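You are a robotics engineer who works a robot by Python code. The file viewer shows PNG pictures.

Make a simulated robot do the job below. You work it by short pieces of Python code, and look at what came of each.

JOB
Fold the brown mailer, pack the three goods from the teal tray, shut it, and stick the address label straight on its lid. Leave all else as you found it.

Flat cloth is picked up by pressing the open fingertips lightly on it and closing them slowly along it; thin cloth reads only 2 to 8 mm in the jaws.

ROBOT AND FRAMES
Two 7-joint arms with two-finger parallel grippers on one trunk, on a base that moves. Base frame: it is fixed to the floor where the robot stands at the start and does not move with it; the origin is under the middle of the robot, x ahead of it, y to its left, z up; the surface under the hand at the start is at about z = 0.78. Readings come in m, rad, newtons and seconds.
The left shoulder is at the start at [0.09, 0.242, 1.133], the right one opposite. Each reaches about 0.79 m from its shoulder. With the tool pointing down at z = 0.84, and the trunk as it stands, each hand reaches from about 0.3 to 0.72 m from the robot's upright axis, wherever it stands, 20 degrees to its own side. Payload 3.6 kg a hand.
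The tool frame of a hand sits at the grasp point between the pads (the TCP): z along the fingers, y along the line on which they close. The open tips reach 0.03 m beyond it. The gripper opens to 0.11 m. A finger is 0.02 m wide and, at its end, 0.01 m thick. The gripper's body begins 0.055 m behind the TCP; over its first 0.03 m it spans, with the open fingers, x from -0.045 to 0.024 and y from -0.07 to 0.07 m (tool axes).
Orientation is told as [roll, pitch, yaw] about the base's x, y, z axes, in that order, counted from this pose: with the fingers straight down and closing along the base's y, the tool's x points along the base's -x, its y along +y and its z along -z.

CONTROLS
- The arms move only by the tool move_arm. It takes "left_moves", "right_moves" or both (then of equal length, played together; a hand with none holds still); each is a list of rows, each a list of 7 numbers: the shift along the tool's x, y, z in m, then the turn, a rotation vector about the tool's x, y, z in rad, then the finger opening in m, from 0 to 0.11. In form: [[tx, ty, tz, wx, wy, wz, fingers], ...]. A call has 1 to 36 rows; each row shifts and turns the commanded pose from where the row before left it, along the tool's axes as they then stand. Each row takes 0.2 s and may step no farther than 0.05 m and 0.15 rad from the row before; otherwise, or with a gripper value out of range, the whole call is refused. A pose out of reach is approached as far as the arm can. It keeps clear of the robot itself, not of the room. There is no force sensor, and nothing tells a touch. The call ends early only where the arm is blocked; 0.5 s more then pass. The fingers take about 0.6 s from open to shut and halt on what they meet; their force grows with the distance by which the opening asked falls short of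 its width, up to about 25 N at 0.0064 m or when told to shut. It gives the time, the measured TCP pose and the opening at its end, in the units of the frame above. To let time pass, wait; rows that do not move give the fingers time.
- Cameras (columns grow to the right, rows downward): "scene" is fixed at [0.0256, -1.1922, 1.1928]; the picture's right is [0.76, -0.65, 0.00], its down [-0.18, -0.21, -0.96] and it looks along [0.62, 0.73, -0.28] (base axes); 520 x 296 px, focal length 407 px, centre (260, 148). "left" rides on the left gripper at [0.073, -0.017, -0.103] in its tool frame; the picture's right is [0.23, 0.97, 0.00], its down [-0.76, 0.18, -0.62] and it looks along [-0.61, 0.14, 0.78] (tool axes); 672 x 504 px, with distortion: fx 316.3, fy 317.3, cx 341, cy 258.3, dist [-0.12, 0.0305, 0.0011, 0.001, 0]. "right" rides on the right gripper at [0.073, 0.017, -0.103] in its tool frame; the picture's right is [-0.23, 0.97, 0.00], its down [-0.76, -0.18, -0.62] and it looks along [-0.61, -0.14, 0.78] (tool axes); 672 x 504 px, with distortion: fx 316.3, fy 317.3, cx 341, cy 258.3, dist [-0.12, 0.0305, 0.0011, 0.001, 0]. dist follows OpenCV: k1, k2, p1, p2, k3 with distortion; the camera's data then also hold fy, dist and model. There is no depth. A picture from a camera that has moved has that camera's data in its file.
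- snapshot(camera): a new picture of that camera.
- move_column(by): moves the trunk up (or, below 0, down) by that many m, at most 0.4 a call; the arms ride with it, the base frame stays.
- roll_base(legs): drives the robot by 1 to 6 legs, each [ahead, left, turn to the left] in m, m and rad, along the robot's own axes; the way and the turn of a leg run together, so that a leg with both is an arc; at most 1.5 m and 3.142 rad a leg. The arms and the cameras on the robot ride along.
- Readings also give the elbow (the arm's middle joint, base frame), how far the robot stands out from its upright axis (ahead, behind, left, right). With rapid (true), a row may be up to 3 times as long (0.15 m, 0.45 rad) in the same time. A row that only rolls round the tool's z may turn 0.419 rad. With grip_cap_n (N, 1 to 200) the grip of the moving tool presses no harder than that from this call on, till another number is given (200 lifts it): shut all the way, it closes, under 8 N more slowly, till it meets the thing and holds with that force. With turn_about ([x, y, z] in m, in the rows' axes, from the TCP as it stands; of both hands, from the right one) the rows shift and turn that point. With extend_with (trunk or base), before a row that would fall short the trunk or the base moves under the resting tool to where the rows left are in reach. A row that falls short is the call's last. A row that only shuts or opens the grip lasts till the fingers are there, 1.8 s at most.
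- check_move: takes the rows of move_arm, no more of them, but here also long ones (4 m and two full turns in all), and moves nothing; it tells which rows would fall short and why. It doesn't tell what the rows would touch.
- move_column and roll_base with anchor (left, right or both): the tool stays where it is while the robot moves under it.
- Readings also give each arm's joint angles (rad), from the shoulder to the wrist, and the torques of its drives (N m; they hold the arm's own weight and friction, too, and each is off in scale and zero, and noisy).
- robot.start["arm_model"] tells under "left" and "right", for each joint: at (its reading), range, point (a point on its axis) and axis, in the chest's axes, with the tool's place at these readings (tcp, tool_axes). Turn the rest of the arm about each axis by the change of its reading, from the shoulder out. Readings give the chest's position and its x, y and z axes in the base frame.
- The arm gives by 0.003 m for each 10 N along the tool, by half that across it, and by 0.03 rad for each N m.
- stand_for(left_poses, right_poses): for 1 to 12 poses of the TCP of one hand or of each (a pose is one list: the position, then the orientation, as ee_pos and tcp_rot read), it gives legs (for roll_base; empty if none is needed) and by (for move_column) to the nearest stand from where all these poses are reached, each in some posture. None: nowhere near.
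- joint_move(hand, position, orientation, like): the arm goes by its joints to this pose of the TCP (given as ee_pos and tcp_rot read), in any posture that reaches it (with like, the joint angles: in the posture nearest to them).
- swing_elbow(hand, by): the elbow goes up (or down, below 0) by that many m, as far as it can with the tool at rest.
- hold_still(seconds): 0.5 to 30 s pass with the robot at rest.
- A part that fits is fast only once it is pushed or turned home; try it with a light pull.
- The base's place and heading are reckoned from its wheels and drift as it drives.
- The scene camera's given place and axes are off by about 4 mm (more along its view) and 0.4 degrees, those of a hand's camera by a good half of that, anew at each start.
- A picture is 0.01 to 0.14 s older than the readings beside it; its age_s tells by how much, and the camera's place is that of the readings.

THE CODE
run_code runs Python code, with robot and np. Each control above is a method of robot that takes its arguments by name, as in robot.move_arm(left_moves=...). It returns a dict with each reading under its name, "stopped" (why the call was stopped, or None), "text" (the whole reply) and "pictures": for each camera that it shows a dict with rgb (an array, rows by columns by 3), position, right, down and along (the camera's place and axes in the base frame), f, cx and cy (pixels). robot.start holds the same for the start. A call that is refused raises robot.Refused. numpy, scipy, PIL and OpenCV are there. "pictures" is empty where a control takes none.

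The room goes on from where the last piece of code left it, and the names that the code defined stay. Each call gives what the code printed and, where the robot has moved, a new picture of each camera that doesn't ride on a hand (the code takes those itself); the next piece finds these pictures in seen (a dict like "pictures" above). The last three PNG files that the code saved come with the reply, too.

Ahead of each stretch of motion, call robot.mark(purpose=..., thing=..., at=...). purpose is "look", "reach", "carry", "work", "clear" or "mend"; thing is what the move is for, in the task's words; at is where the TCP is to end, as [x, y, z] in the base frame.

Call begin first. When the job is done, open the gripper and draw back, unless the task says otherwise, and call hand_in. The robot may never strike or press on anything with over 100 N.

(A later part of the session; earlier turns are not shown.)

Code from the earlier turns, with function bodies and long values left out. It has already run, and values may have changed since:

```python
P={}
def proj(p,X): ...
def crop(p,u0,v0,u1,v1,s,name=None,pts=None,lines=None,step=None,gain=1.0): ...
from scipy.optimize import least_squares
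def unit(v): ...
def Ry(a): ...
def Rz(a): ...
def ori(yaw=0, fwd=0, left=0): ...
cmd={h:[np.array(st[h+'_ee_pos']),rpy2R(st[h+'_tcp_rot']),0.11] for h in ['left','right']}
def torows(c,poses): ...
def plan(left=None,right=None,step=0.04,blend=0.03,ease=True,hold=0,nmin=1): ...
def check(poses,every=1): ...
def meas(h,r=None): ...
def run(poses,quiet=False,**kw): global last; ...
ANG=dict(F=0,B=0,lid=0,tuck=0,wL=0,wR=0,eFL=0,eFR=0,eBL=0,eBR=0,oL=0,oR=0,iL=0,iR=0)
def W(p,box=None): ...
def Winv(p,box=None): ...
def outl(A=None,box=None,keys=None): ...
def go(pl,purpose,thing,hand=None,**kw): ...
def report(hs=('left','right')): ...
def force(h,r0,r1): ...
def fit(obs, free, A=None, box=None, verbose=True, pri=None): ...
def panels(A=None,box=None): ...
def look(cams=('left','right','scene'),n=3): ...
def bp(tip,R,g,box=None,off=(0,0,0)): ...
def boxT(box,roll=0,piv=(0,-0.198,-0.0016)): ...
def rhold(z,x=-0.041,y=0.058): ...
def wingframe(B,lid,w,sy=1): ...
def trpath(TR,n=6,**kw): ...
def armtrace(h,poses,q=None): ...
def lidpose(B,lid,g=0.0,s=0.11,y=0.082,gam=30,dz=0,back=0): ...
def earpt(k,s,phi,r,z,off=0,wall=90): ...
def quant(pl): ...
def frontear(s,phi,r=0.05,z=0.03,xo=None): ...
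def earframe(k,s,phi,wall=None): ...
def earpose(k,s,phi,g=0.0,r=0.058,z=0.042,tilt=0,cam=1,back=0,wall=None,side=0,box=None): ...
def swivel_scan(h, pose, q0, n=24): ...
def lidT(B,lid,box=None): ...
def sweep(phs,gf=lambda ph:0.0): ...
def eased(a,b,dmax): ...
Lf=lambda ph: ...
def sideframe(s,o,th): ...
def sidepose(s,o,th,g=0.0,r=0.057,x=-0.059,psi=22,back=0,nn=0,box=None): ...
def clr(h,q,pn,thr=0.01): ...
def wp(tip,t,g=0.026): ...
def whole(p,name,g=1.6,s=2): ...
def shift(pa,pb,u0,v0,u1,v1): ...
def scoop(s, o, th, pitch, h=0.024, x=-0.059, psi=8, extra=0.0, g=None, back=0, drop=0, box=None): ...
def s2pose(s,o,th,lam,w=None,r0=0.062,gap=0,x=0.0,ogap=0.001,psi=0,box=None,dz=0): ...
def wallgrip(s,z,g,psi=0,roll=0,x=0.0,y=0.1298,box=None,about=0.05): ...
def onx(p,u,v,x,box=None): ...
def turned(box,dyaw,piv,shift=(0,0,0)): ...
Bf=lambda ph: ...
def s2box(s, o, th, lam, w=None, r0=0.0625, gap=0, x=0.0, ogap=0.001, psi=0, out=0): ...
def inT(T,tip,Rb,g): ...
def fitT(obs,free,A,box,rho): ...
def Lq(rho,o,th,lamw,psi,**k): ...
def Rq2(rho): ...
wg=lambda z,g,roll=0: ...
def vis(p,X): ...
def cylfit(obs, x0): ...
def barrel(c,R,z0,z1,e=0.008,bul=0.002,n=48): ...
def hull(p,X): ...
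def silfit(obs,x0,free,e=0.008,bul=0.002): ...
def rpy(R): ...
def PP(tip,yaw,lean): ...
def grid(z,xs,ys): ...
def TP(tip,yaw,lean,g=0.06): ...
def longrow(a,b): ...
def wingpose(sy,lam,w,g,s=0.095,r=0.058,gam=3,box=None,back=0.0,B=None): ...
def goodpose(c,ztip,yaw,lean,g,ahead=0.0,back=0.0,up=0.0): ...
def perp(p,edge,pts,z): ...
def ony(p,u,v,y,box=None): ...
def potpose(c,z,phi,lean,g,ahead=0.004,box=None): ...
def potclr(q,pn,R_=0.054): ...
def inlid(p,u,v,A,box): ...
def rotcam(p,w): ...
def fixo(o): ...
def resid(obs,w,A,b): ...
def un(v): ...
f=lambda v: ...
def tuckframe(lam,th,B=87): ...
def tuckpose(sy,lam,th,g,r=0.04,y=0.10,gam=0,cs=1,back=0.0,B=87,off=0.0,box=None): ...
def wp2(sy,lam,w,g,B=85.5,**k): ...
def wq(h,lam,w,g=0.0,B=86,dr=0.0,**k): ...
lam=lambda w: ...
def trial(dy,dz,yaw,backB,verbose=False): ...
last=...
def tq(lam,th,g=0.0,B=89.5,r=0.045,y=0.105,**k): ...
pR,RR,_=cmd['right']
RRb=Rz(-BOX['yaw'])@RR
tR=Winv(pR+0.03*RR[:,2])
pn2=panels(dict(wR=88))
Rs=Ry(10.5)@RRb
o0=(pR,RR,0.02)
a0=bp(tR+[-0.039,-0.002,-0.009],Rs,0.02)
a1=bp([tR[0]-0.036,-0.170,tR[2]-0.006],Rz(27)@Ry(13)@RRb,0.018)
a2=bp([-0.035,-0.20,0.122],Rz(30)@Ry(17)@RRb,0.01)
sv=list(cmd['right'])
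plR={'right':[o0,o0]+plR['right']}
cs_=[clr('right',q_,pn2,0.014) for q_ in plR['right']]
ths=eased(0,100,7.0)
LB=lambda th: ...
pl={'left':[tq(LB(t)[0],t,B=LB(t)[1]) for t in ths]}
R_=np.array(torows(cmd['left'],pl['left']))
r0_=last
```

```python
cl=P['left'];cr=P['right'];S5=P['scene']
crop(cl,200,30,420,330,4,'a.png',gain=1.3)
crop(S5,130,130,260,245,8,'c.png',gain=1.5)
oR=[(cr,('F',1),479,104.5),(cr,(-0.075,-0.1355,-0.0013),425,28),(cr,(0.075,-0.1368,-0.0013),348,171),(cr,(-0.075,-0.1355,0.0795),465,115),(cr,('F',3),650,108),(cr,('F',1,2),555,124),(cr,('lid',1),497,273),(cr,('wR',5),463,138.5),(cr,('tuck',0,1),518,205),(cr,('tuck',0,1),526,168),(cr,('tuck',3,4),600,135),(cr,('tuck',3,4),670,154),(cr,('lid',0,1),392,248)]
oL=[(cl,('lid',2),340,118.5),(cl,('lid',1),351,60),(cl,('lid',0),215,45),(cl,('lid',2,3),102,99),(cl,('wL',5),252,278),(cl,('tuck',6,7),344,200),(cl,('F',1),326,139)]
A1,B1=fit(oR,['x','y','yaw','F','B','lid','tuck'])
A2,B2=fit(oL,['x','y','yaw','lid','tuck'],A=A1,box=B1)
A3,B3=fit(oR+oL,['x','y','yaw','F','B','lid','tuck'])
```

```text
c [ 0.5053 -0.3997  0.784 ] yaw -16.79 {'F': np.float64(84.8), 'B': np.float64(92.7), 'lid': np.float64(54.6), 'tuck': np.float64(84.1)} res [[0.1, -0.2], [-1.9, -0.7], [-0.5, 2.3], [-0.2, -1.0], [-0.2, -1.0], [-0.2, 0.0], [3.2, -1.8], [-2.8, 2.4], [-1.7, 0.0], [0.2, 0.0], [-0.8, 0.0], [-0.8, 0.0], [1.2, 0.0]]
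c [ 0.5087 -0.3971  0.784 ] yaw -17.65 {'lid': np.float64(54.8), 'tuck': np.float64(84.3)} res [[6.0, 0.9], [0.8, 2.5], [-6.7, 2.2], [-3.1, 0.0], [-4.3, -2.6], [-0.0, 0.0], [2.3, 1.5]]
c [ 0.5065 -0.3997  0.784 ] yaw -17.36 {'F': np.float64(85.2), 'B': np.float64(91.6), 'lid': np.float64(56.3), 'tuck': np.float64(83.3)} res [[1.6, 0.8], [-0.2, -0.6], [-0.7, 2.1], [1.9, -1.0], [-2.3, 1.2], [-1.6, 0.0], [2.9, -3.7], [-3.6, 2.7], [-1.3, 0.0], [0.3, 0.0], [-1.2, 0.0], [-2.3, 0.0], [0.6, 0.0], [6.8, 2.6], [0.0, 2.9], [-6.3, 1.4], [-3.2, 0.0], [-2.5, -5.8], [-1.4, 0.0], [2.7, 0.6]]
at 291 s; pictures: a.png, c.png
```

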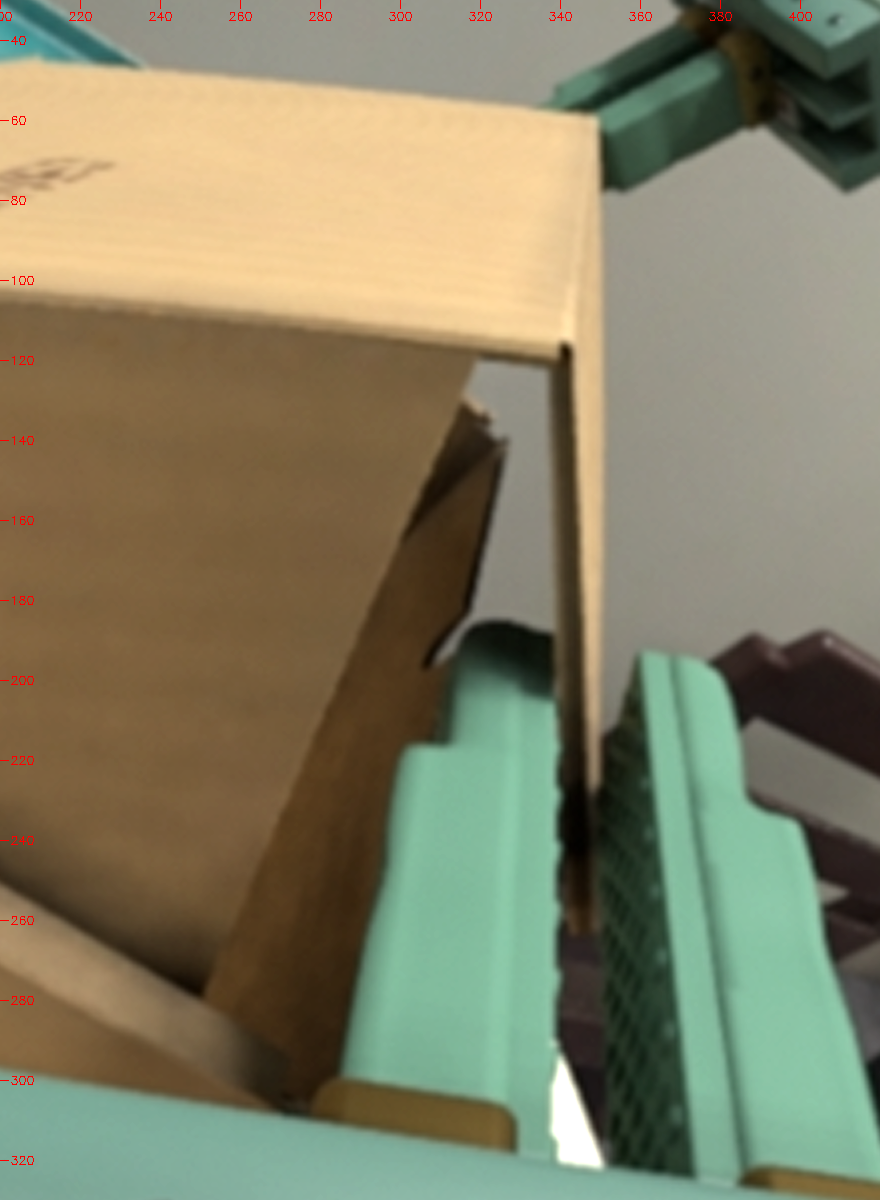

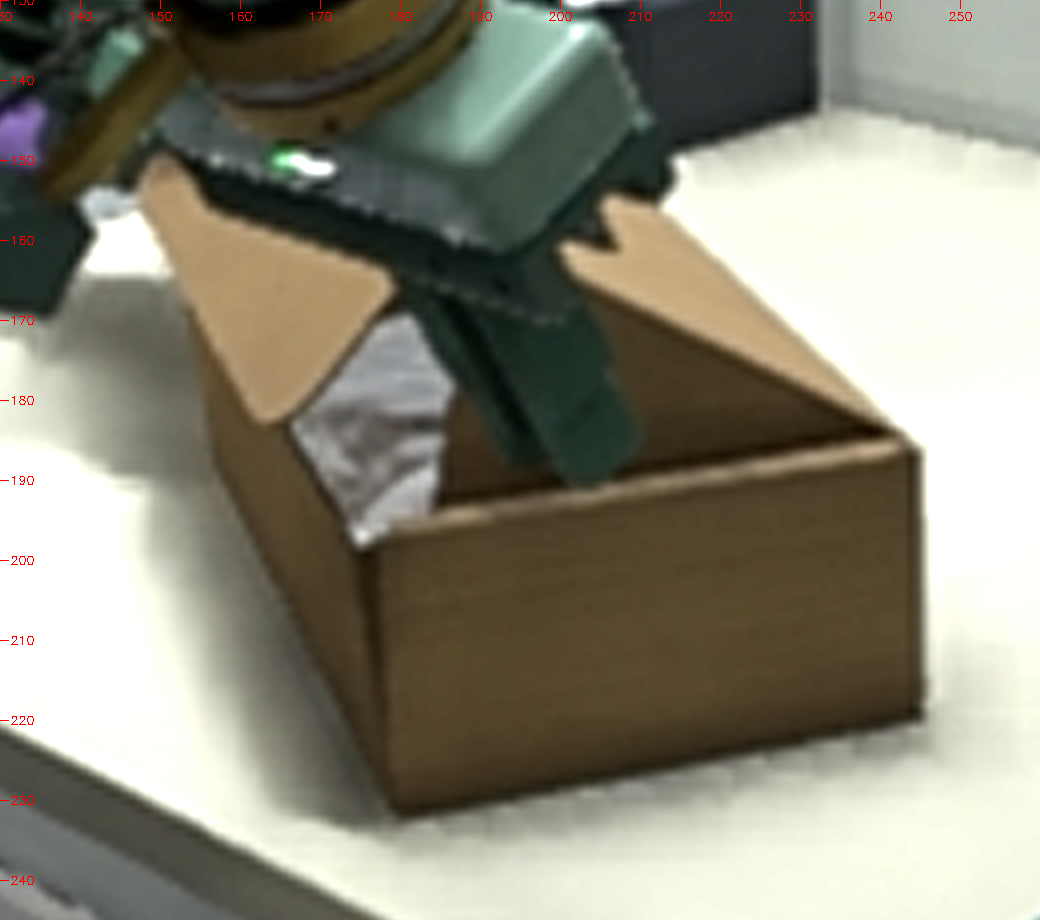

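```python
BOX=dict(c=np.array([0.5062,-0.399,0.784]),yaw=-17.2);ANG.update(B=91.5,lid=56,tuck=84,F=85)
p,R,_=cmd['left'];r0_=last
robot.mark(purpose='work',thing='fold the tuck flap down',at=[float(x) for x in p])
run({'left':[(p,R,0.0)]*4},grip_cap_n=200)
look()
crop(P['left'],100,0,672,400,2.3,'a.png',gain=1.3,lines=outl(keys=['lid','wL','tuck','oL','F']))
crop(P['right'],330,0,672,330,3.3,'b.png',gain=1.6,lines=outl(keys=['lid','wR','tuck','oR','F']))
```

```text
t 292.1
left tip(box) [-0.0759  0.1034  0.1226] err mm [ 1.6  0.2 -0.8] rot [-0.2  0.8  0.1] w 0.0021 q [ 1.26  0.98 -1.63  1.66 -0.27  1.09 -1.97] tau [15.6  4.3  2.1  3.1  0.4  0.5 -0.4] elb [0.36 0.13 1.04]
at 292 s; pictures: scene, a.png, b.png
```

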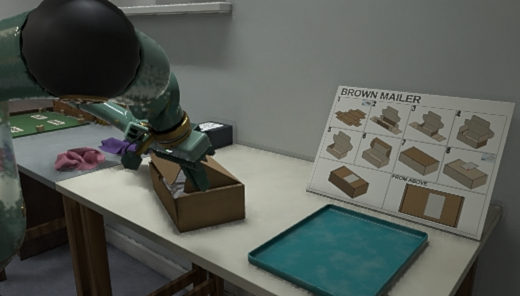

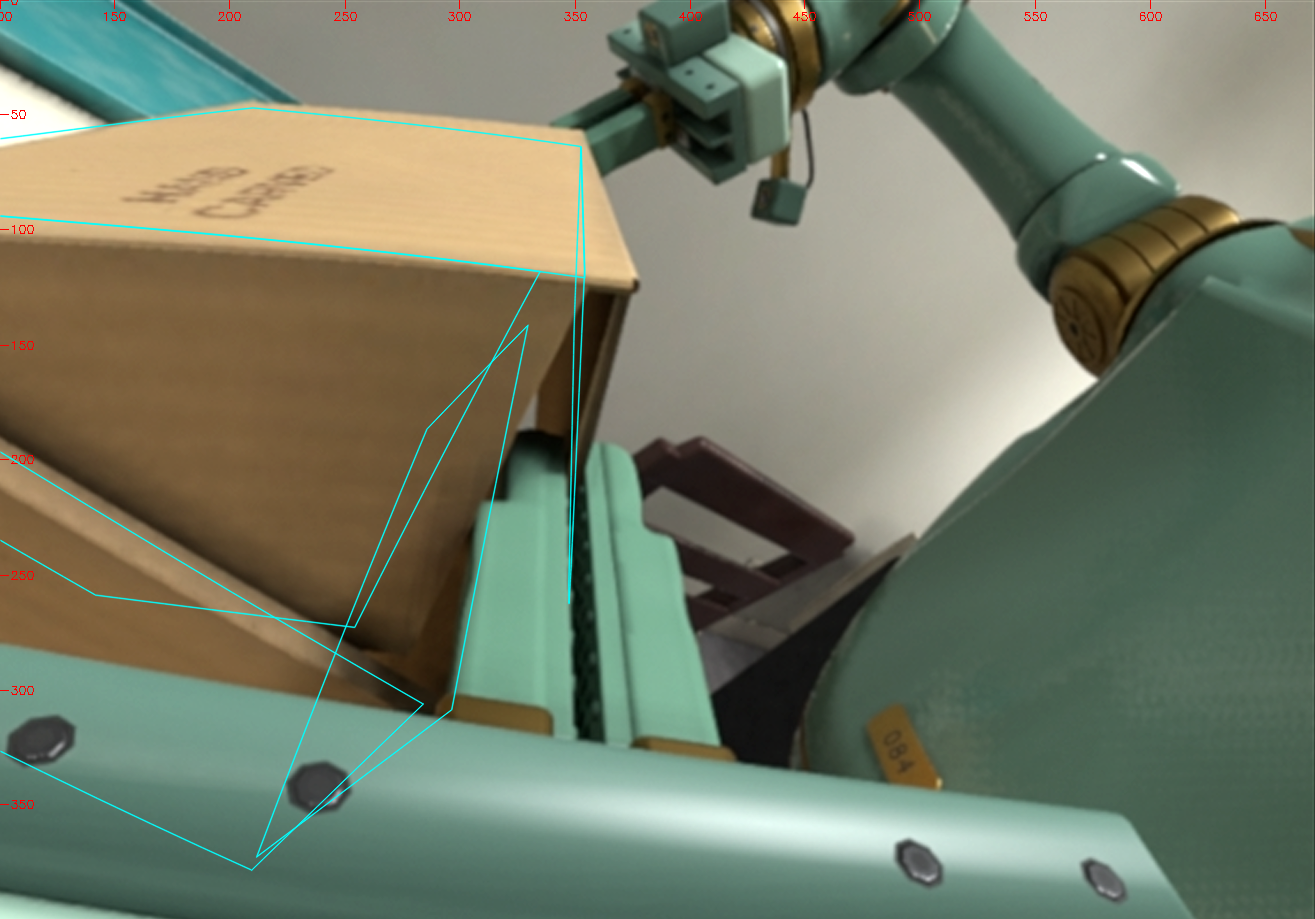

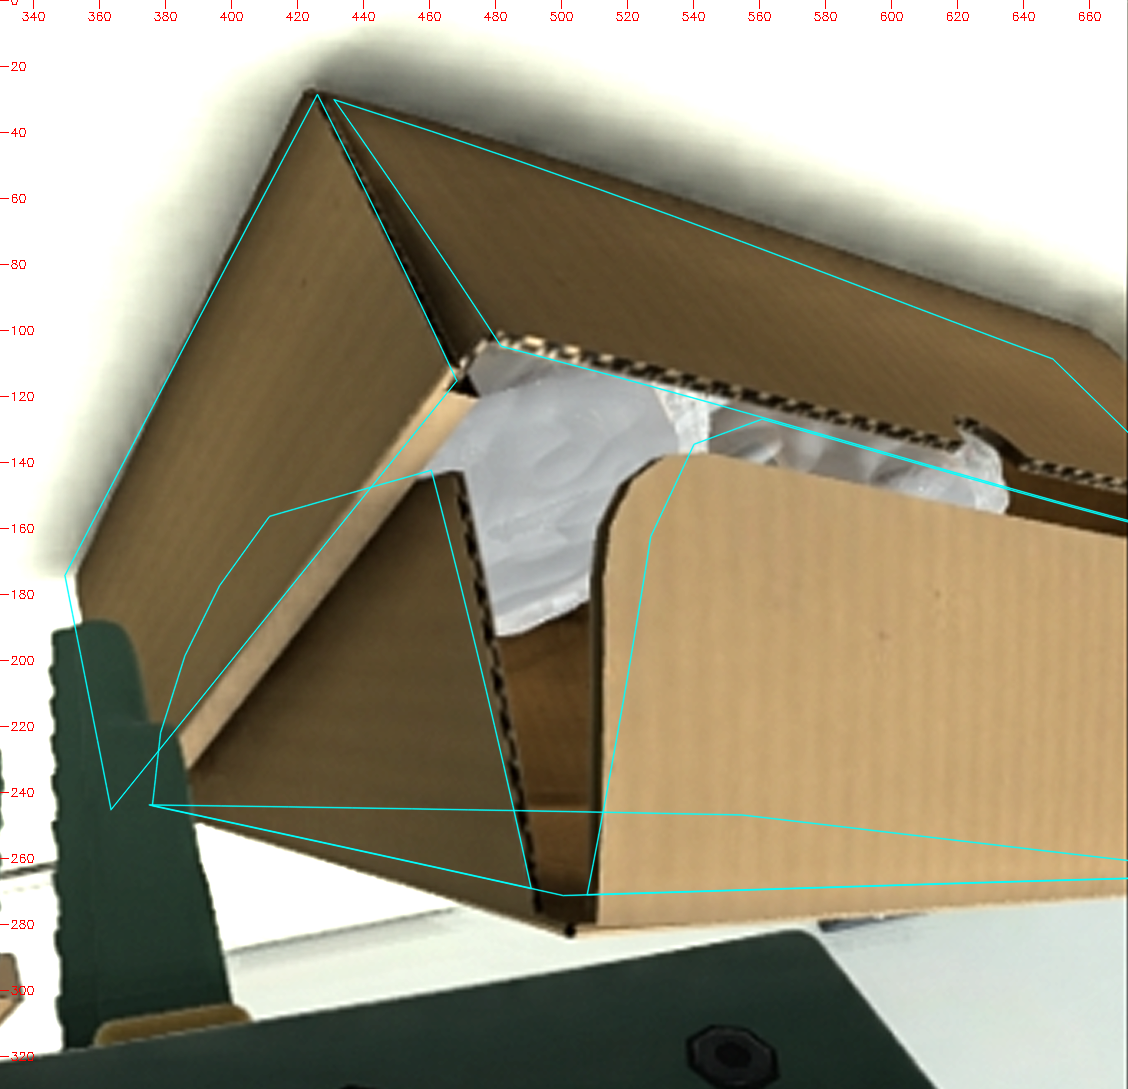

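```python
cl=P['left'];cr=P['right'];S6=P['scene']
oR=[(cr,('F',1),481.5,102.5),(cr,(-0.075,-0.1355,-0.0013),424.5,27.5),(cr,(0.075,-0.1368,-0.0013),353,173),(cr,(-0.075,-0.1355,0.0795),466.5,113),(cr,('F',3),660,99.5),(cr,('F',1,2),610,134),(cr,('lid',1),502.5,282),(cr,('wR',5),468,143),(cr,('tuck',0,1),510,230),(cr,('tuck',0,1),510.5,180),(cr,('tuck',3,4),560,140.5),(cr,('tuck',3,4),670,162.5),(cr,('lid',0,1),392,249)]
oL=[(cl,('lid',2),376,124.5),(cl,('lid',1),354,58.5),(cl,('lid',0),215,45),(cl,('lid',2,3),102,106),(cl,('wL',5),277,282),(cl,('tuck',6,7),357,190)]
A1,B1=fit(oR,['x','y','yaw','F','B','lid','tuck'])
A3,B3=fit(oR+oL,['x','y','yaw','F','B','lid','tuck'])
for A_,B_ in ((A1,B1),(A3,B3)):
    pn_=panels(A_,B_);tip=Winv(pn_['tuck'][3],B_);hg=Winv(pn_['lid'][0],B_);ft=Winv(pn_['F'][1],B_)
    p,R=meas('left')[:2];o,t,n=tuckframe(A_['B']+A_['lid'],A_['tuck'],A_['B']);tb=Winv(p+0.03*R[:,2],B_)
    Rb=Rz(-B_['yaw'])@R
    print('tip',tip.round(4),'radius',np.hypot(*(tip-hg)[[0,2]]).round(4),'wall',np.hypot(*(ft-hg)[[0,2]]).round(4),'pinch r,n,y',((tb-o)@t).round(4),((tb-o)@n).round(4),tb[1].round(4),'hand dir',np.degrees(np.arctan2(-Rb[2,0],-Rb[0,0]))%360,Rb[:,2].round(3))
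crop(S6,130,130,260,245,8,'c.png',gain=1.5,lines=[np.vstack([v,v[:1]]) for k,v in panels(A3,B3).items() if k in ('base','F','tuck','lid','oR')])
```

```text
c [ 0.5015 -0.3959  0.784 ] yaw -15.03 {'F': np.float64(84.6), 'B': np.float64(93.3), 'lid': np.float64(51.9), 'tuck': np.float64(97.7)} res [[-1.0, 0.3], [-0.4, -1.0], [-0.7, 0.3], [-0.4, 0.2], [0.2, 0.1], [1.0, 0.0], [0.8, -2.2], [-2.4, 2.2], [-1.6, 0.0], [-0.9, 0.0], [-1.2, 0.0], [-1.1, 0.0], [3.3, 0.0]]
c [ 0.5022 -0.396   0.784 ] yaw -15.44 {'F': np.float64(84.7), 'B': np.float64(92.3), 'lid': np.float64(53.3), 'tuck': np.float64(96.8)} res [[0.3, 0.3], [0.7, -1.2], [-1.0, 0.1], [1.0, -0.1], [-1.4, 1.7], [0.1, 0.0], [0.2, -3.1], [-3.2, 2.6], [-1.3, 0.0], [-1.1, 0.0], [-1.2, 0.0], [-2.2, 0.0], [2.6, 0.0], [1.7, 1.2], [0.5, 1.4], [-4.9, 3.3], [0.7, 0.0], [0.1, -4.1], [-0.7, 0.0]]
tip [-0.0818 -0.0996  0.0966] radius 0.1531 wall 0.1528 pinch r,n,y 0.0424 0.0012 0.1045 hand dir 243.25997933519304 [ 0.009 -1.     0.006]
tip [-0.0815 -0.0996  0.0963] radius 0.1542 wall 0.1541 pinch r,n,y 0.0428 -0.0008 0.1039 hand dir 243.26418186477997 [ 0.016 -1.     0.006]
at 292 s; pictures: c.png
```

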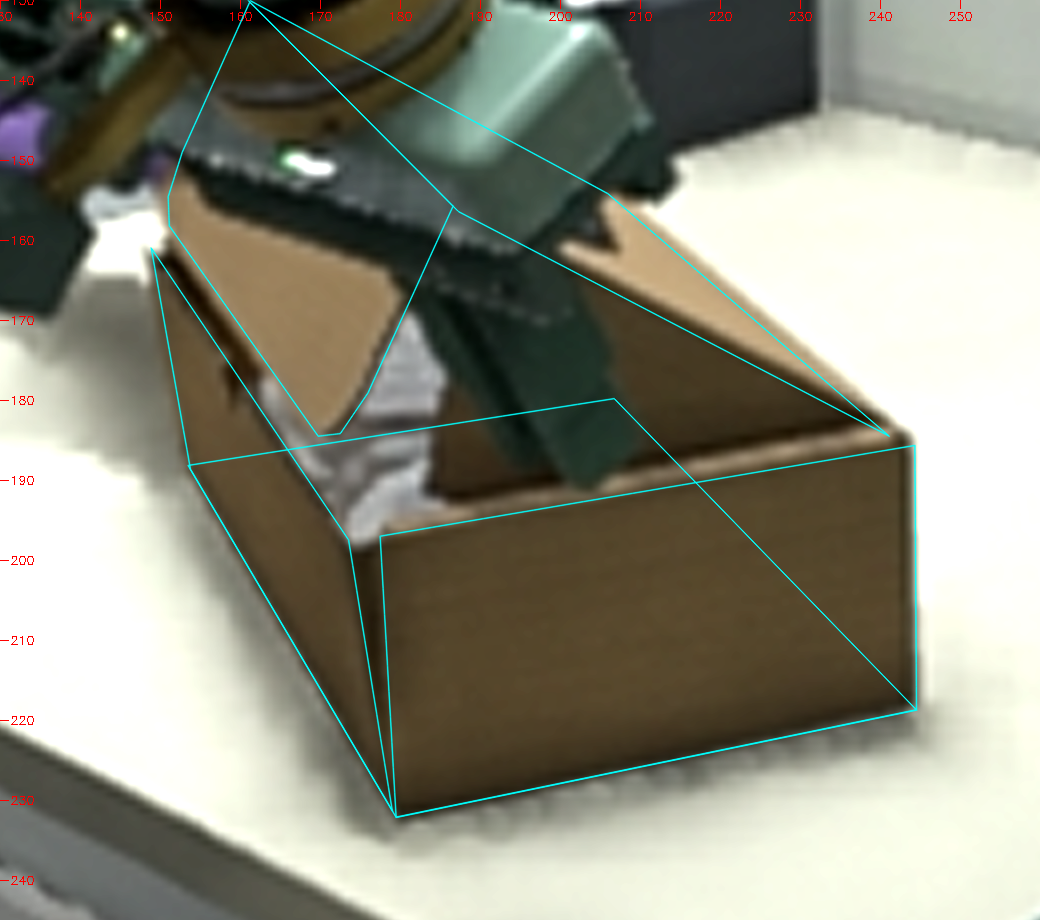

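```python
BOX=dict(c=np.array([0.5019,-0.396,0.784]),yaw=-15.25);ANG.update(B=92.8,lid=52.6,tuck=97.2,F=84.7)
def tuckT(lam,th,B):
    o,t,n=tuckframe(lam,th,B);T=np.eye(4);T[:3,:3]=np.array([t,[0,1,0],n]).T;T[:3,3]=o;return boxT(BOX)@T
T0=tuckT(145.4,97.2,92.8);c0=list(cmd['left'])
def tmove(lam,th,B=92.8,g=0.0):
    M=tuckT(lam,th,B)@np.linalg.inv(T0);return (M[:3,:3]@c0[0]+M[:3,3],M[:3,:3]@c0[1],g)
pl={'left':[tmove(*a) for a in ((145.6,99),(146.3,101.8),(147.5,103.6),(149,104.2),(149.8,104.2))]}
if go(pl,'work','tuck flap into the front opening'):
    ANG.update(lid=149.8-92.8,tuck=104.2)
    look()
    crop(P['left'],200,30,450,330,3.5,'a.png',gain=1.3,lines=outl(keys=['lid','wL','tuck','oL','F']))
    crop(P['right'],430,60,672,300,4.5,'b.png',gain=1.6,lines=outl(keys=['lid','wR','tuck','oR','F']))
    crop(P['scene'],130,130,260,245,8,'c.png',gain=1.5)
```

```text
5 rows: every row is in reach
t 293.4
left tip(box) [-0.067   0.104   0.1108] err mm [0.3 0.4 0.3] rot [-0.   1.  -0.3] w 0.0021 q [ 1.2   0.96 -1.57  1.63 -0.32  1.11 -2.16] tau [16.4  3.9  1.9  2.4  0.4  0.2 -0.5] elb [0.35 0.13 1.03]
at 293 s; pictures: scene, a.png, b.png, c.png
```

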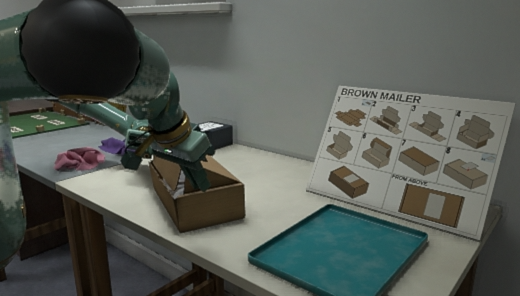

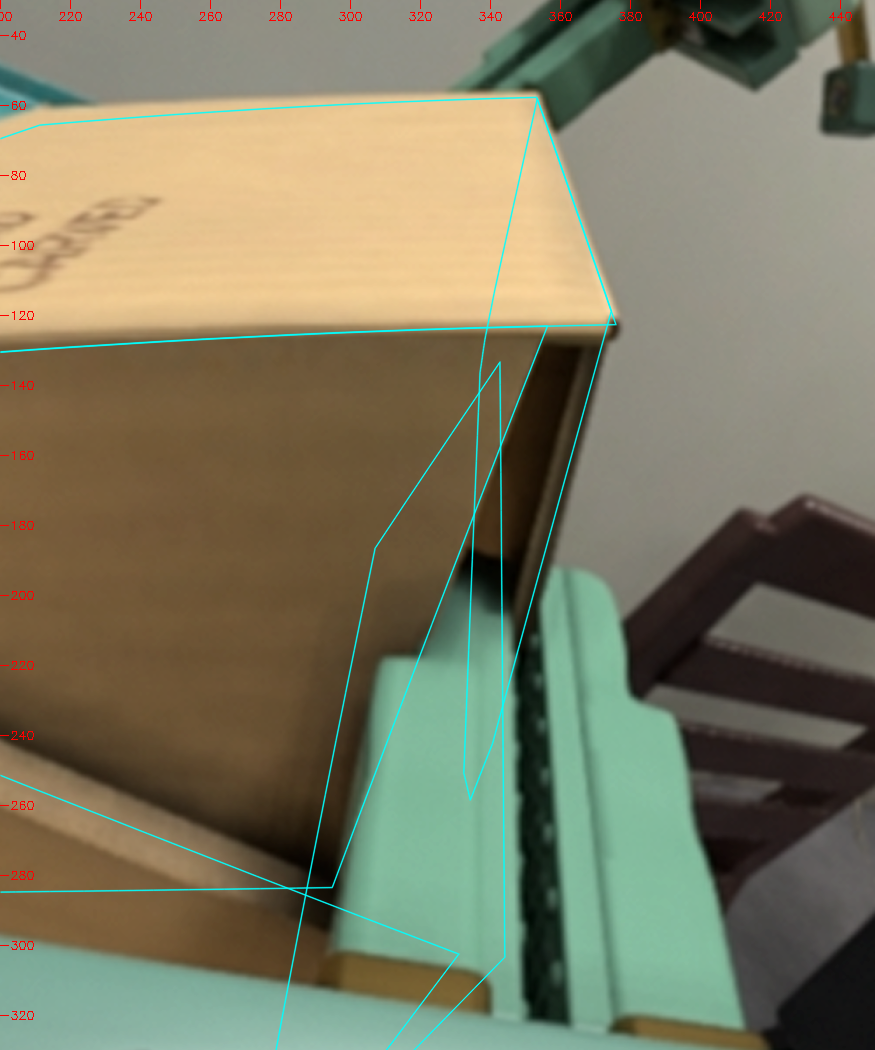

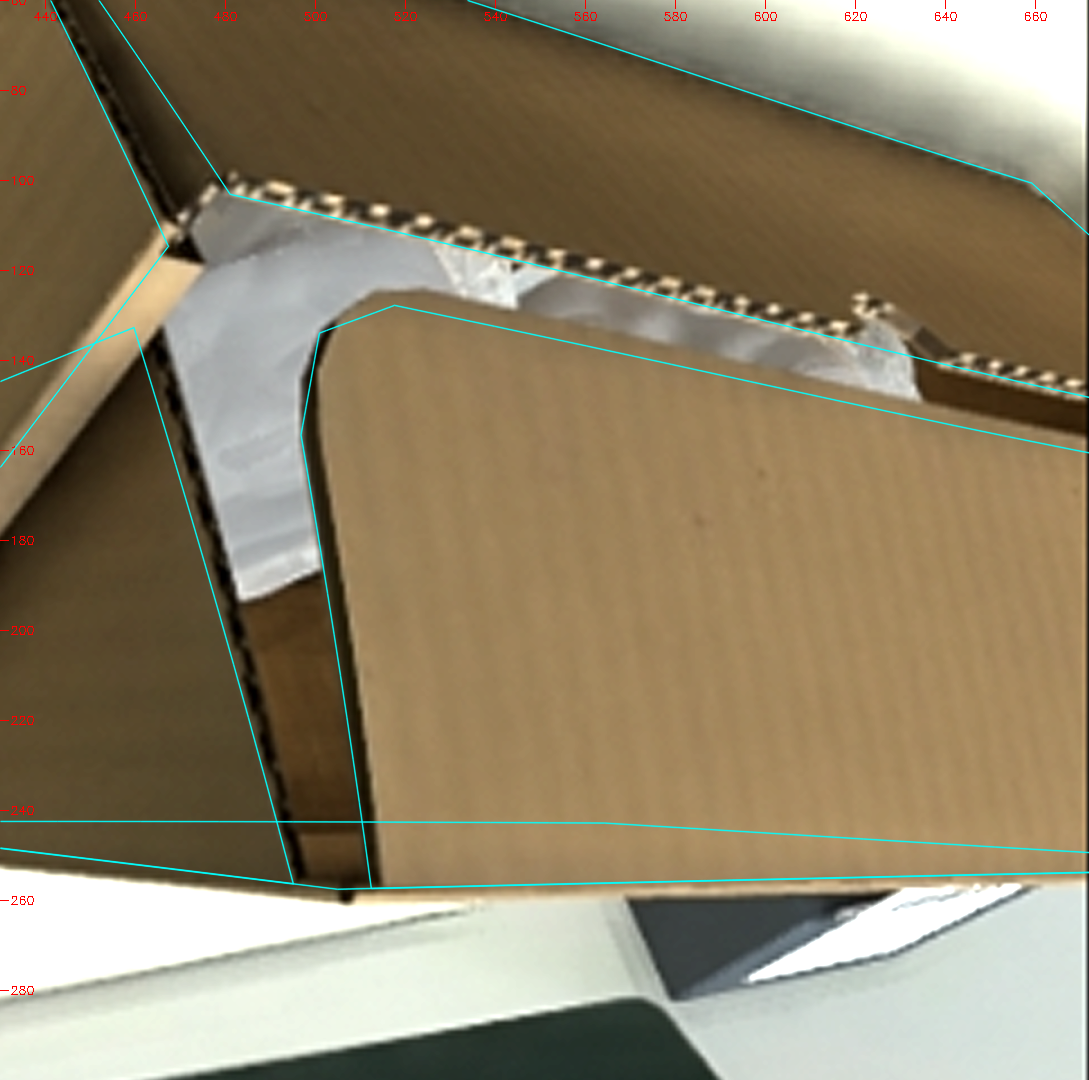

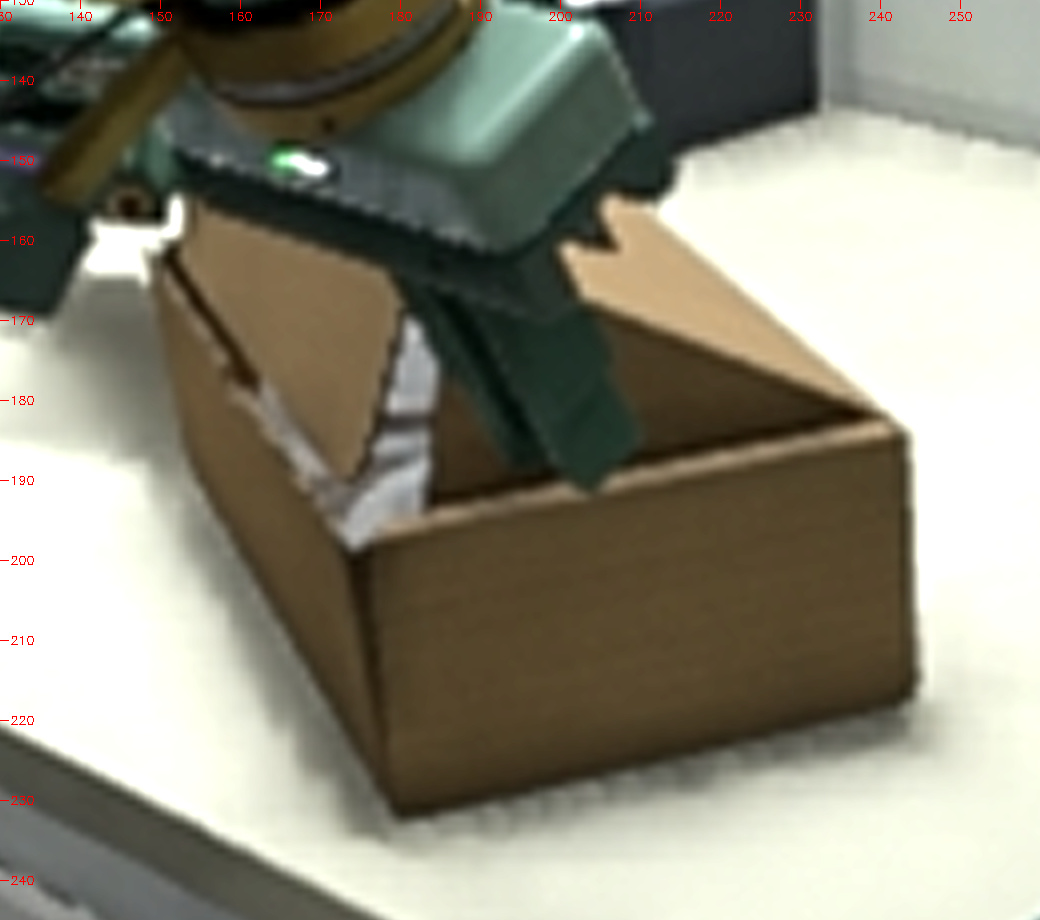

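```python
cl=P['left'];cr=P['right'];S7=P['scene']
def fitP(obs,A0,box0,free=('x','y','yaw','pitch','lid','tuck'),pri=None):
    def un(v):
        d=dict(zip(free,v));A=dict(A0)
        for k in d:
            if k in A: A[k]=A0[k]+d[k]
        b=dict(c=box0['c']+[d.get('x',0)/1000,d.get('y',0)/1000,d.get('z',0)/1000],yaw=box0['yaw']+d.get('yaw',0));return A,b,d.get('pitch',0)
    def tp(X,b,pt):
        X=np.atleast_2d(X);piv=np.array([-0.076,0,-0.0026]);return W(((X-piv)@Ry(-pt).T)+piv,b)
    Z=dict(c=np.zeros(3),yaw=0)
    def res(v):
        A,b,pt=un(v);pn_={k:tp(x,b,pt) for k,x in panels(A,Z).items()};r=[]
        for p,w,uu,vv in obs:
            if isinstance(w[0],str) and len(w)==3:
                q=proj(p,np.linspace(pn_[w[0]][w[1]],pn_[w[0]][w[2]],30));i=min(np.argmin(np.linalg.norm(q-[uu,vv],axis=1)),28)
                t=unit(q[i+1]-q[i]);r+=[t[0]*(vv-q[i][1])-t[1]*(uu-q[i][0]),0]
            else:
                X=pn_[w[0]][w[1]] if isinstance(w[0],str) else tp(w,b,pt)[0]
                r+=list(proj(p,X)[0]-[uu,vv])
        return np.r_[r,1e-3*v]
    o=least_squares(res,np.zeros(len(free)));A,b,pt=un(o.x)
    print(b['c'].round(4),round(b['yaw'],2),'pitch',round(pt,2),{k:round(A[k],1) for k in ('F','B','lid','tuck')},res(o.x)[:2*len(obs)].reshape(-1,2).round(1).tolist())
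    return A,b,pt
crop(cr,330,0,672,330,3.3,'b.png',gain=1.6)
oR=[(cr,('F',1),481,100.5),(cr,(-0.075,-0.1355,0.0795),466.5,111),(cr,('F',1,2),610,131.5),(cr,('lid',1),507,259.5),(cr,('wR',5,6),468,139),(cr,('tuck',0,1),509.5,230),(cr,('tuck',0,1),501,180),(cr,('tuck',3,4),560,131.5),(cr,('tuck',3,4),670,157),(cr,('lid',0,1),432,252)]
oS=[(S7,(-0.075,-0.1368,-0.0026),179.5,232.3+0.7),(S7,(0.075,-0.1368,-0.0026),244.7,217+0.5),(S7,(0.075,-0.1368,0.080),243.5,184)]
oL=[(cl,('lid',2),376,124),(cl,('lid',1),354,57.5),(cl,('lid',2,3),202,131),(cl,('tuck',6,7),357,190)]
A4,B4,pt=fitP(oR+oL+oS+oS,ANG,BOX)
Z=dict(c=np.zeros(3),yaw=0);pn_=panels(A4,Z)
print(pn_['tuck'][3].round(4),np.hypot(*(pn_['tuck'][3]-pn_['lid'][0])[[0,2]]).round(4),np.hypot(*(pn_['F'][1]-pn_['lid'][0])[[0,2]]).round(4))
```

```text
[ 0.5016 -0.3961  0.784 ] -15.35 pitch 0.22 {'F': 84.7, 'B': 92.8, 'lid': np.float64(56.9), 'tuck': np.float64(102.9)} [[1.0, 1.2], [1.1, 1.0], [-1.1, 0.0], [-0.6, -2.5], [-5.0, 0.0], [-1.1, 0.0], [-2.6, 0.0], [-2.4, 0.0], [-1.2, 0.0], [3.6, 0.0], [1.7, -1.2], [0.3, 0.5], [-1.0, 0.0], [-1.1, 0.0], [0.1, 0.6], [-0.1, 2.3], [0.8, 1.8], [0.1, 0.6], [-0.1, 2.3], [0.8, 1.8]]
[-0.0757 -0.0996  0.0825] 0.1468 0.1534
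at 293 s; pictures: b.png
```

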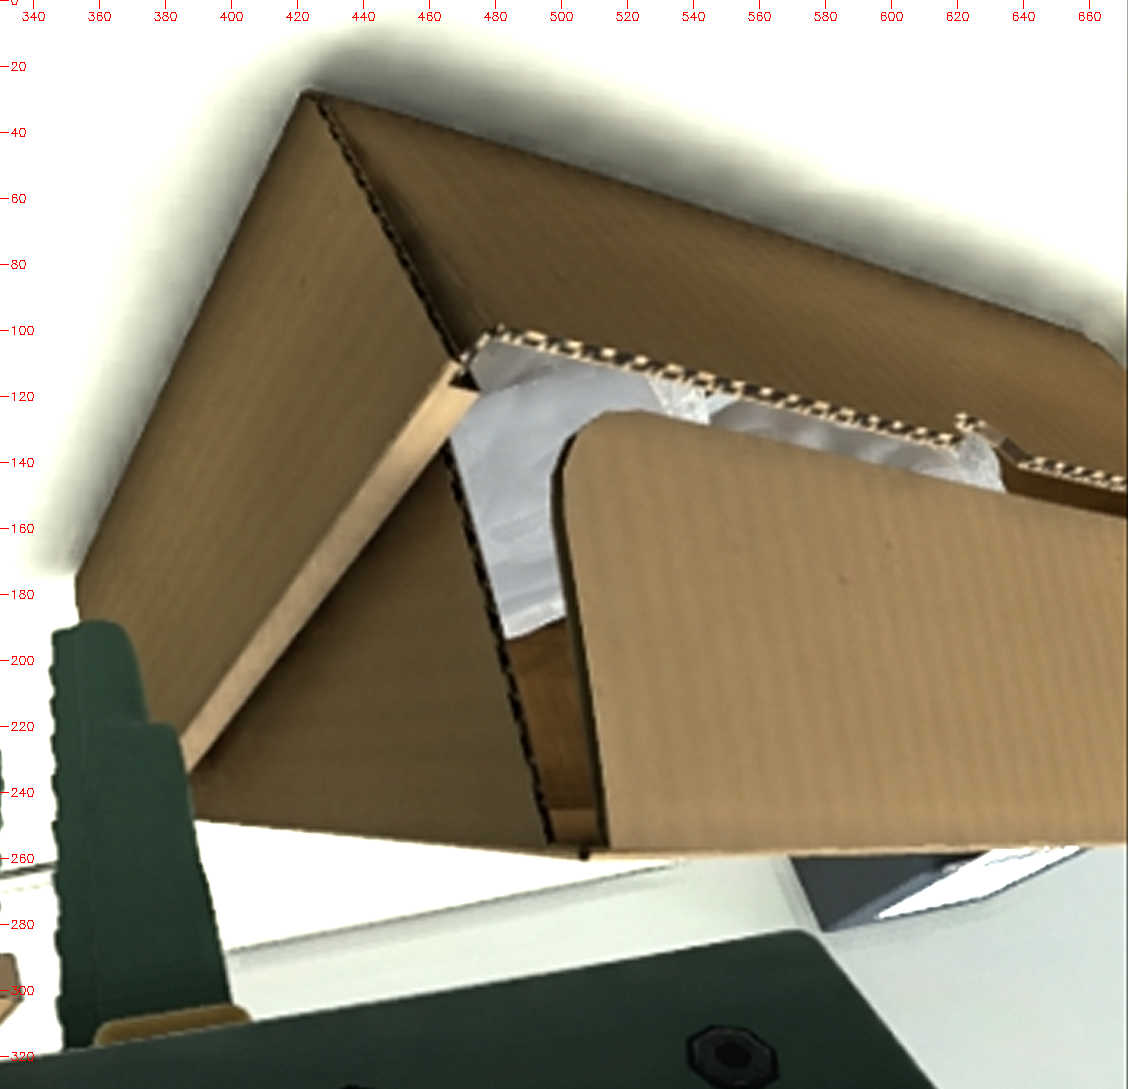

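```python
Rpr=Rz(8)@ori(0,12)
plR=plan(right=[bp([-0.035,-0.185,0.175],Rz(22)@ori(0,22),0.0),bp([-0.03,-0.09,0.175],Rz(12)@ori(0,14),0.0),bp([-0.030,-0.005,0.142],Rpr,0.0)],step=0.04,blend=0.03)
n=len(plR['right']);print(n)
lams=list(np.linspace(149.8,155.3,6)[1:]);lams+=[lams[-1]]*(n-len(lams))
pl={'right':plR['right'],'left':[tmove(l,104.2) for l in lams]}
for l,qr,ql in zip(lams,pl['right'],pl['left']):
    pn_=panels(dict(lid=l-92.8,tuck=103.5));print(round(l,1),clr('right',qr,pn_,0.025),{k:v for k,v in clr('left',(ql[0],ql[1],0.0026),pn_,0.008).items() if 'tuck' not in k})
armtrace('right',pl['right'][::3]+pl['right'][-1:])
r0_=last
if go(pl,'work','tuck flap into the front opening',hand='left'):
    ANG.update(lid=155.3-92.8,tuck=103.5)
    look()
    crop(P['left'],200,30,450,330,3.5,'a.png',gain=1.3,lines=outl(keys=['lid','wL','tuck','oL','F']))
    crop(P['right'],0,0,672,400,2,'b.png',gain=1.3,lines=outl(keys=['lid','tuck','F']))
    crop(P['scene'],130,130,260,245,8,'c.png',gain=1.5)
```

```text
8
150.9 {} {'fM-wL': 1}
152.0 {} {'fM-wL': 1}
153.1 {} {'fM-wL': 1}
154.2 {} {'fM-wL': 1, 'fM-iL': 6, 'fM-eFL': 7, 'fM-oL': 6}
155.3 {} {'fP-iL': 7, 'fP-oL': 7, 'fM-eFL': 5, 'fM-wL': 1, 'fM-oL': 4, 'fM-iL': 4}
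155.3 {'fP-lid': 22, 'fP-tuck': 24, 'fM-lid': 23} {'fP-iL': 7, 'fP-oL': 7, 'fM-eFL': 5, 'fM-wL': 1, 'fM-oL': 4, 'fM-iL': 4}
155.3 {'fP-lid': 12, 'fP-tuck': 20, 'fM-lid': 13, 'fM-tuck': 21} {'fP-iL': 7, 'fP-oL': 7, 'fM-eFL': 5, 'fM-wL': 1, 'fM-oL': 4, 'fM-iL': 4}
155.3 {'fP-lid': 8, 'fP-tuck': 19, 'fM-lid': 8, 'fM-tuck': 20} {'fP-iL': 7, 'fP-oL': 7, 'fM-eFL': 5, 'fM-wL': 1, 'fM-oL': 4, 'fM-iL': 4}
[ 2.18  1.01 -2.1   2.33  1.53 -1.17  1.35] 0.0 elb [ 0.15 -0.82  1.2 ] wr [ 0.32 -0.6   1.12]
[ 2.28  0.58 -2.03  2.09  1.96 -1.33  1.64] 0.0001 elb [ 0.24 -0.74  1.26] wr [ 0.38 -0.5   1.17]
[ 2.2   0.22 -2.01  1.82  2.06 -1.32  1.8 ] 0.0 elb [ 0.3  -0.64  1.25] wr [ 0.42 -0.4   1.15]
[ 2.18  0.17 -2.01  1.78  2.07 -1.32  1.82] 0.0 elb [ 0.31 -0.63  1.25] wr [ 0.43 -0.39  1.14]
8 rows: every row is in reach
t 295.6
right tip(box) [-0.0277 -0.0052  0.1406] err mm [ 2.  -0.8 -1.4] rot [-0.1 -0.2 -0.1] w 0.0 q [ 2.19  0.17 -2.02  1.78  2.07 -1.31  1.81] tau [14.7  2.7  5.8 -1.6 -0.2  0.   0.1] elb [ 0.31 -0.63  1.25]
left tip(box) [-0.0694  0.1035  0.0973] err mm [ 0.1 -0.1  0.2] rot [-0.   0.8 -0.2] w 0.0021 q [ 1.18  0.95 -1.58  1.61 -0.31  1.12 -2.29] tau [16.2  3.6  2.1  2.8  0.5  0.4 -0.4] elb [0.35 0.13 1.02]
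at 296 s; pictures: scene, a.png, b.png, c.png
```

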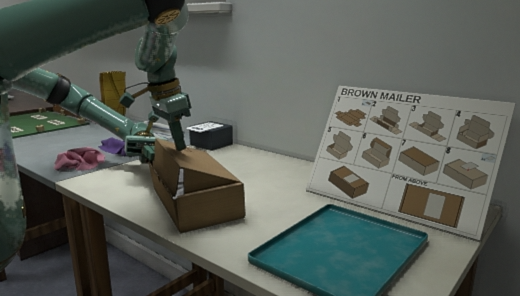

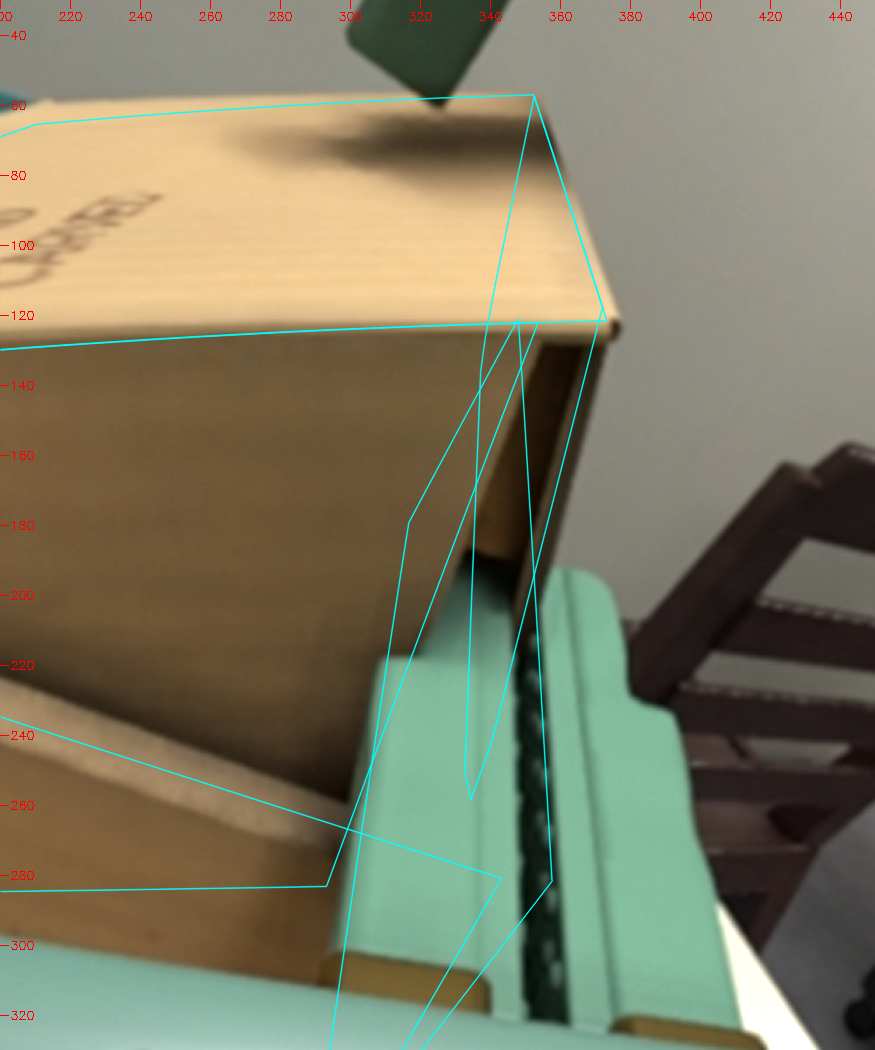

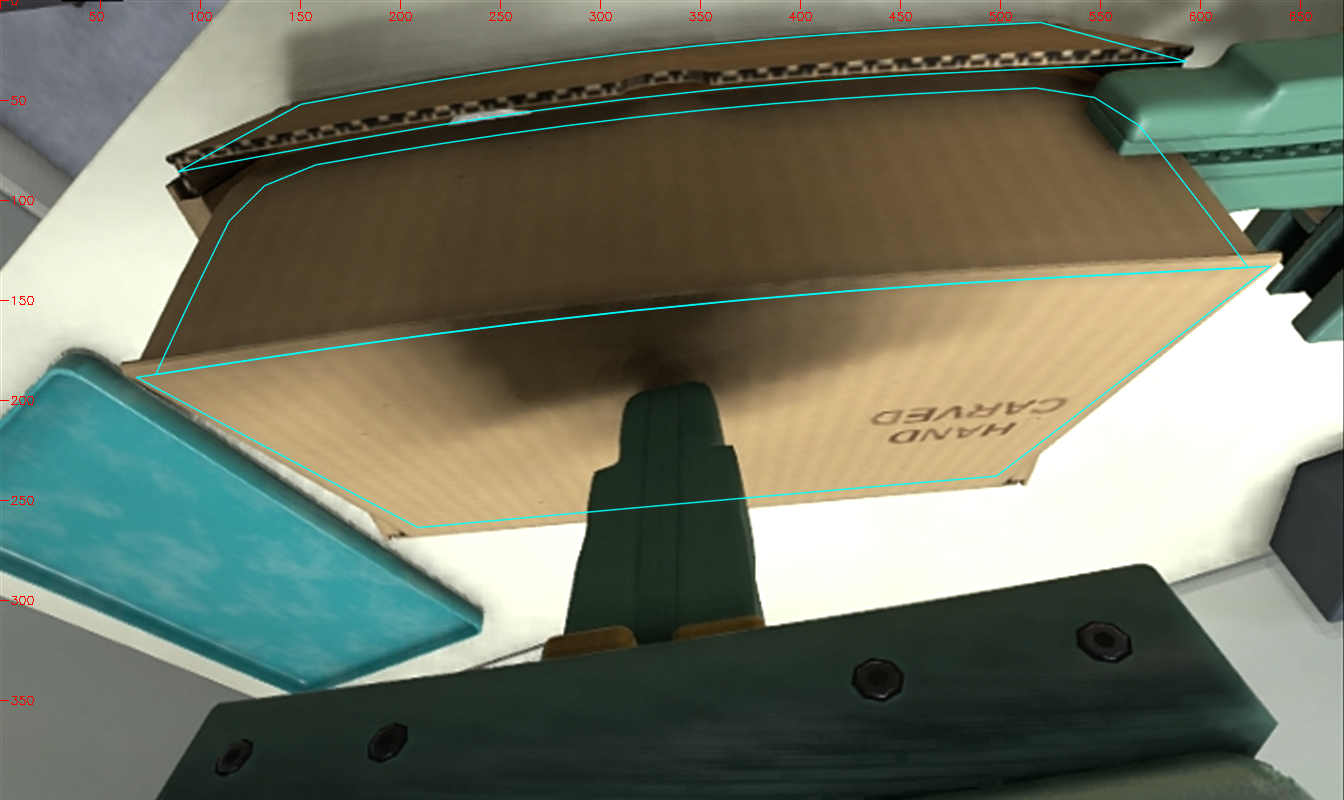

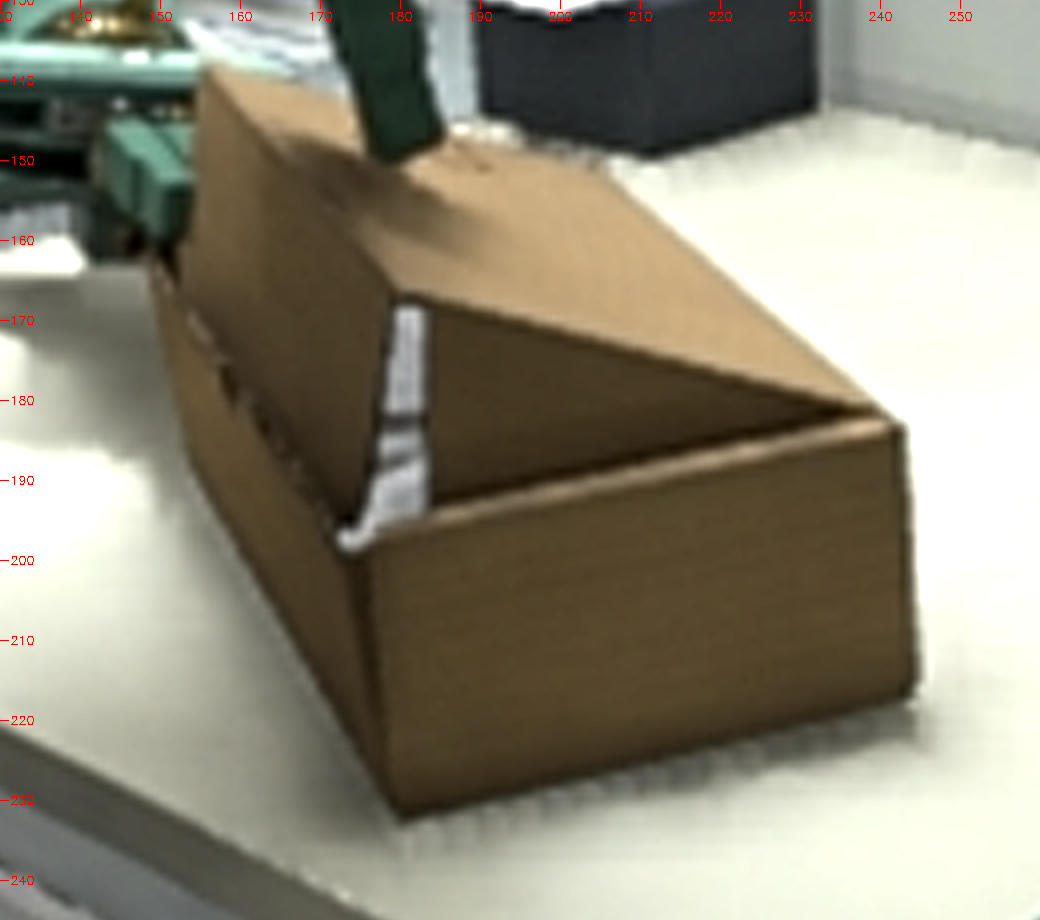

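```python
pL_,RL_,_=cmd['left']
o_,t_,n_=tuckframe(155.3,104,92.8);nw=Rz(BOX['yaw'])@n_;print(n_)
sh=-0.003*nw+[0,0,0.0005];ax=RL_[:,2]
Ls=[(pL_,RL_,0.0),(pL_+sh*0.5,RL_,0.008),(pL_+sh,RL_,0.008),(pL_+sh,RL_,0.008)]+[(pL_+sh-d*ax+[0,0,d*0.05],RL_,0.008) for d in (0.008,0.024,0.042,0.05)]
r1=bp([-0.031,-0.005,0.1365],Rpr,0.0)
pl={'right':[r1]*len(Ls),'left':Ls}
if go(pl,'clear','tuck flap of the lid',hand='left'):
    look()
    crop(P['left'],100,0,500,330,3,'a.png',gain=1.3)
    crop(P['right'],0,0,672,400,2,'b.png',gain=1.3,lines=outl(keys=['lid','tuck','F']))
    crop(P['scene'],130,110,260,245,7,'c.png',gain=1.5)
```

```text
[ 0.9826128   0.         -0.18566662]
8 rows: every row is in reach
t 297.7
right tip(box) [-0.0313 -0.0056  0.1368] err mm [-0.6 -0.5  0.3] rot [ 0.  -0.3  0.1] w 0.0 q [ 2.18  0.17 -2.02  1.79  2.05 -1.3   1.83] tau [14.9  2.4  5.6 -1.8 -0.2 -0.1  0.1] elb [ 0.31 -0.63  1.25]
left tip(box) [-0.0728  0.1552  0.1016] err mm [0.7 1.5 1.2] rot [ 0.   0.1 -0.2] w 0.0082 q [ 1.18  1.04 -1.56  1.56 -0.38  1.28 -2.34] tau [14.9  5.7  1.6  2.5  0.6  0.6 -0.1] elb [0.34 0.15 1.03]
at 298 s; pictures: scene, a.png, b.png, c.png
```

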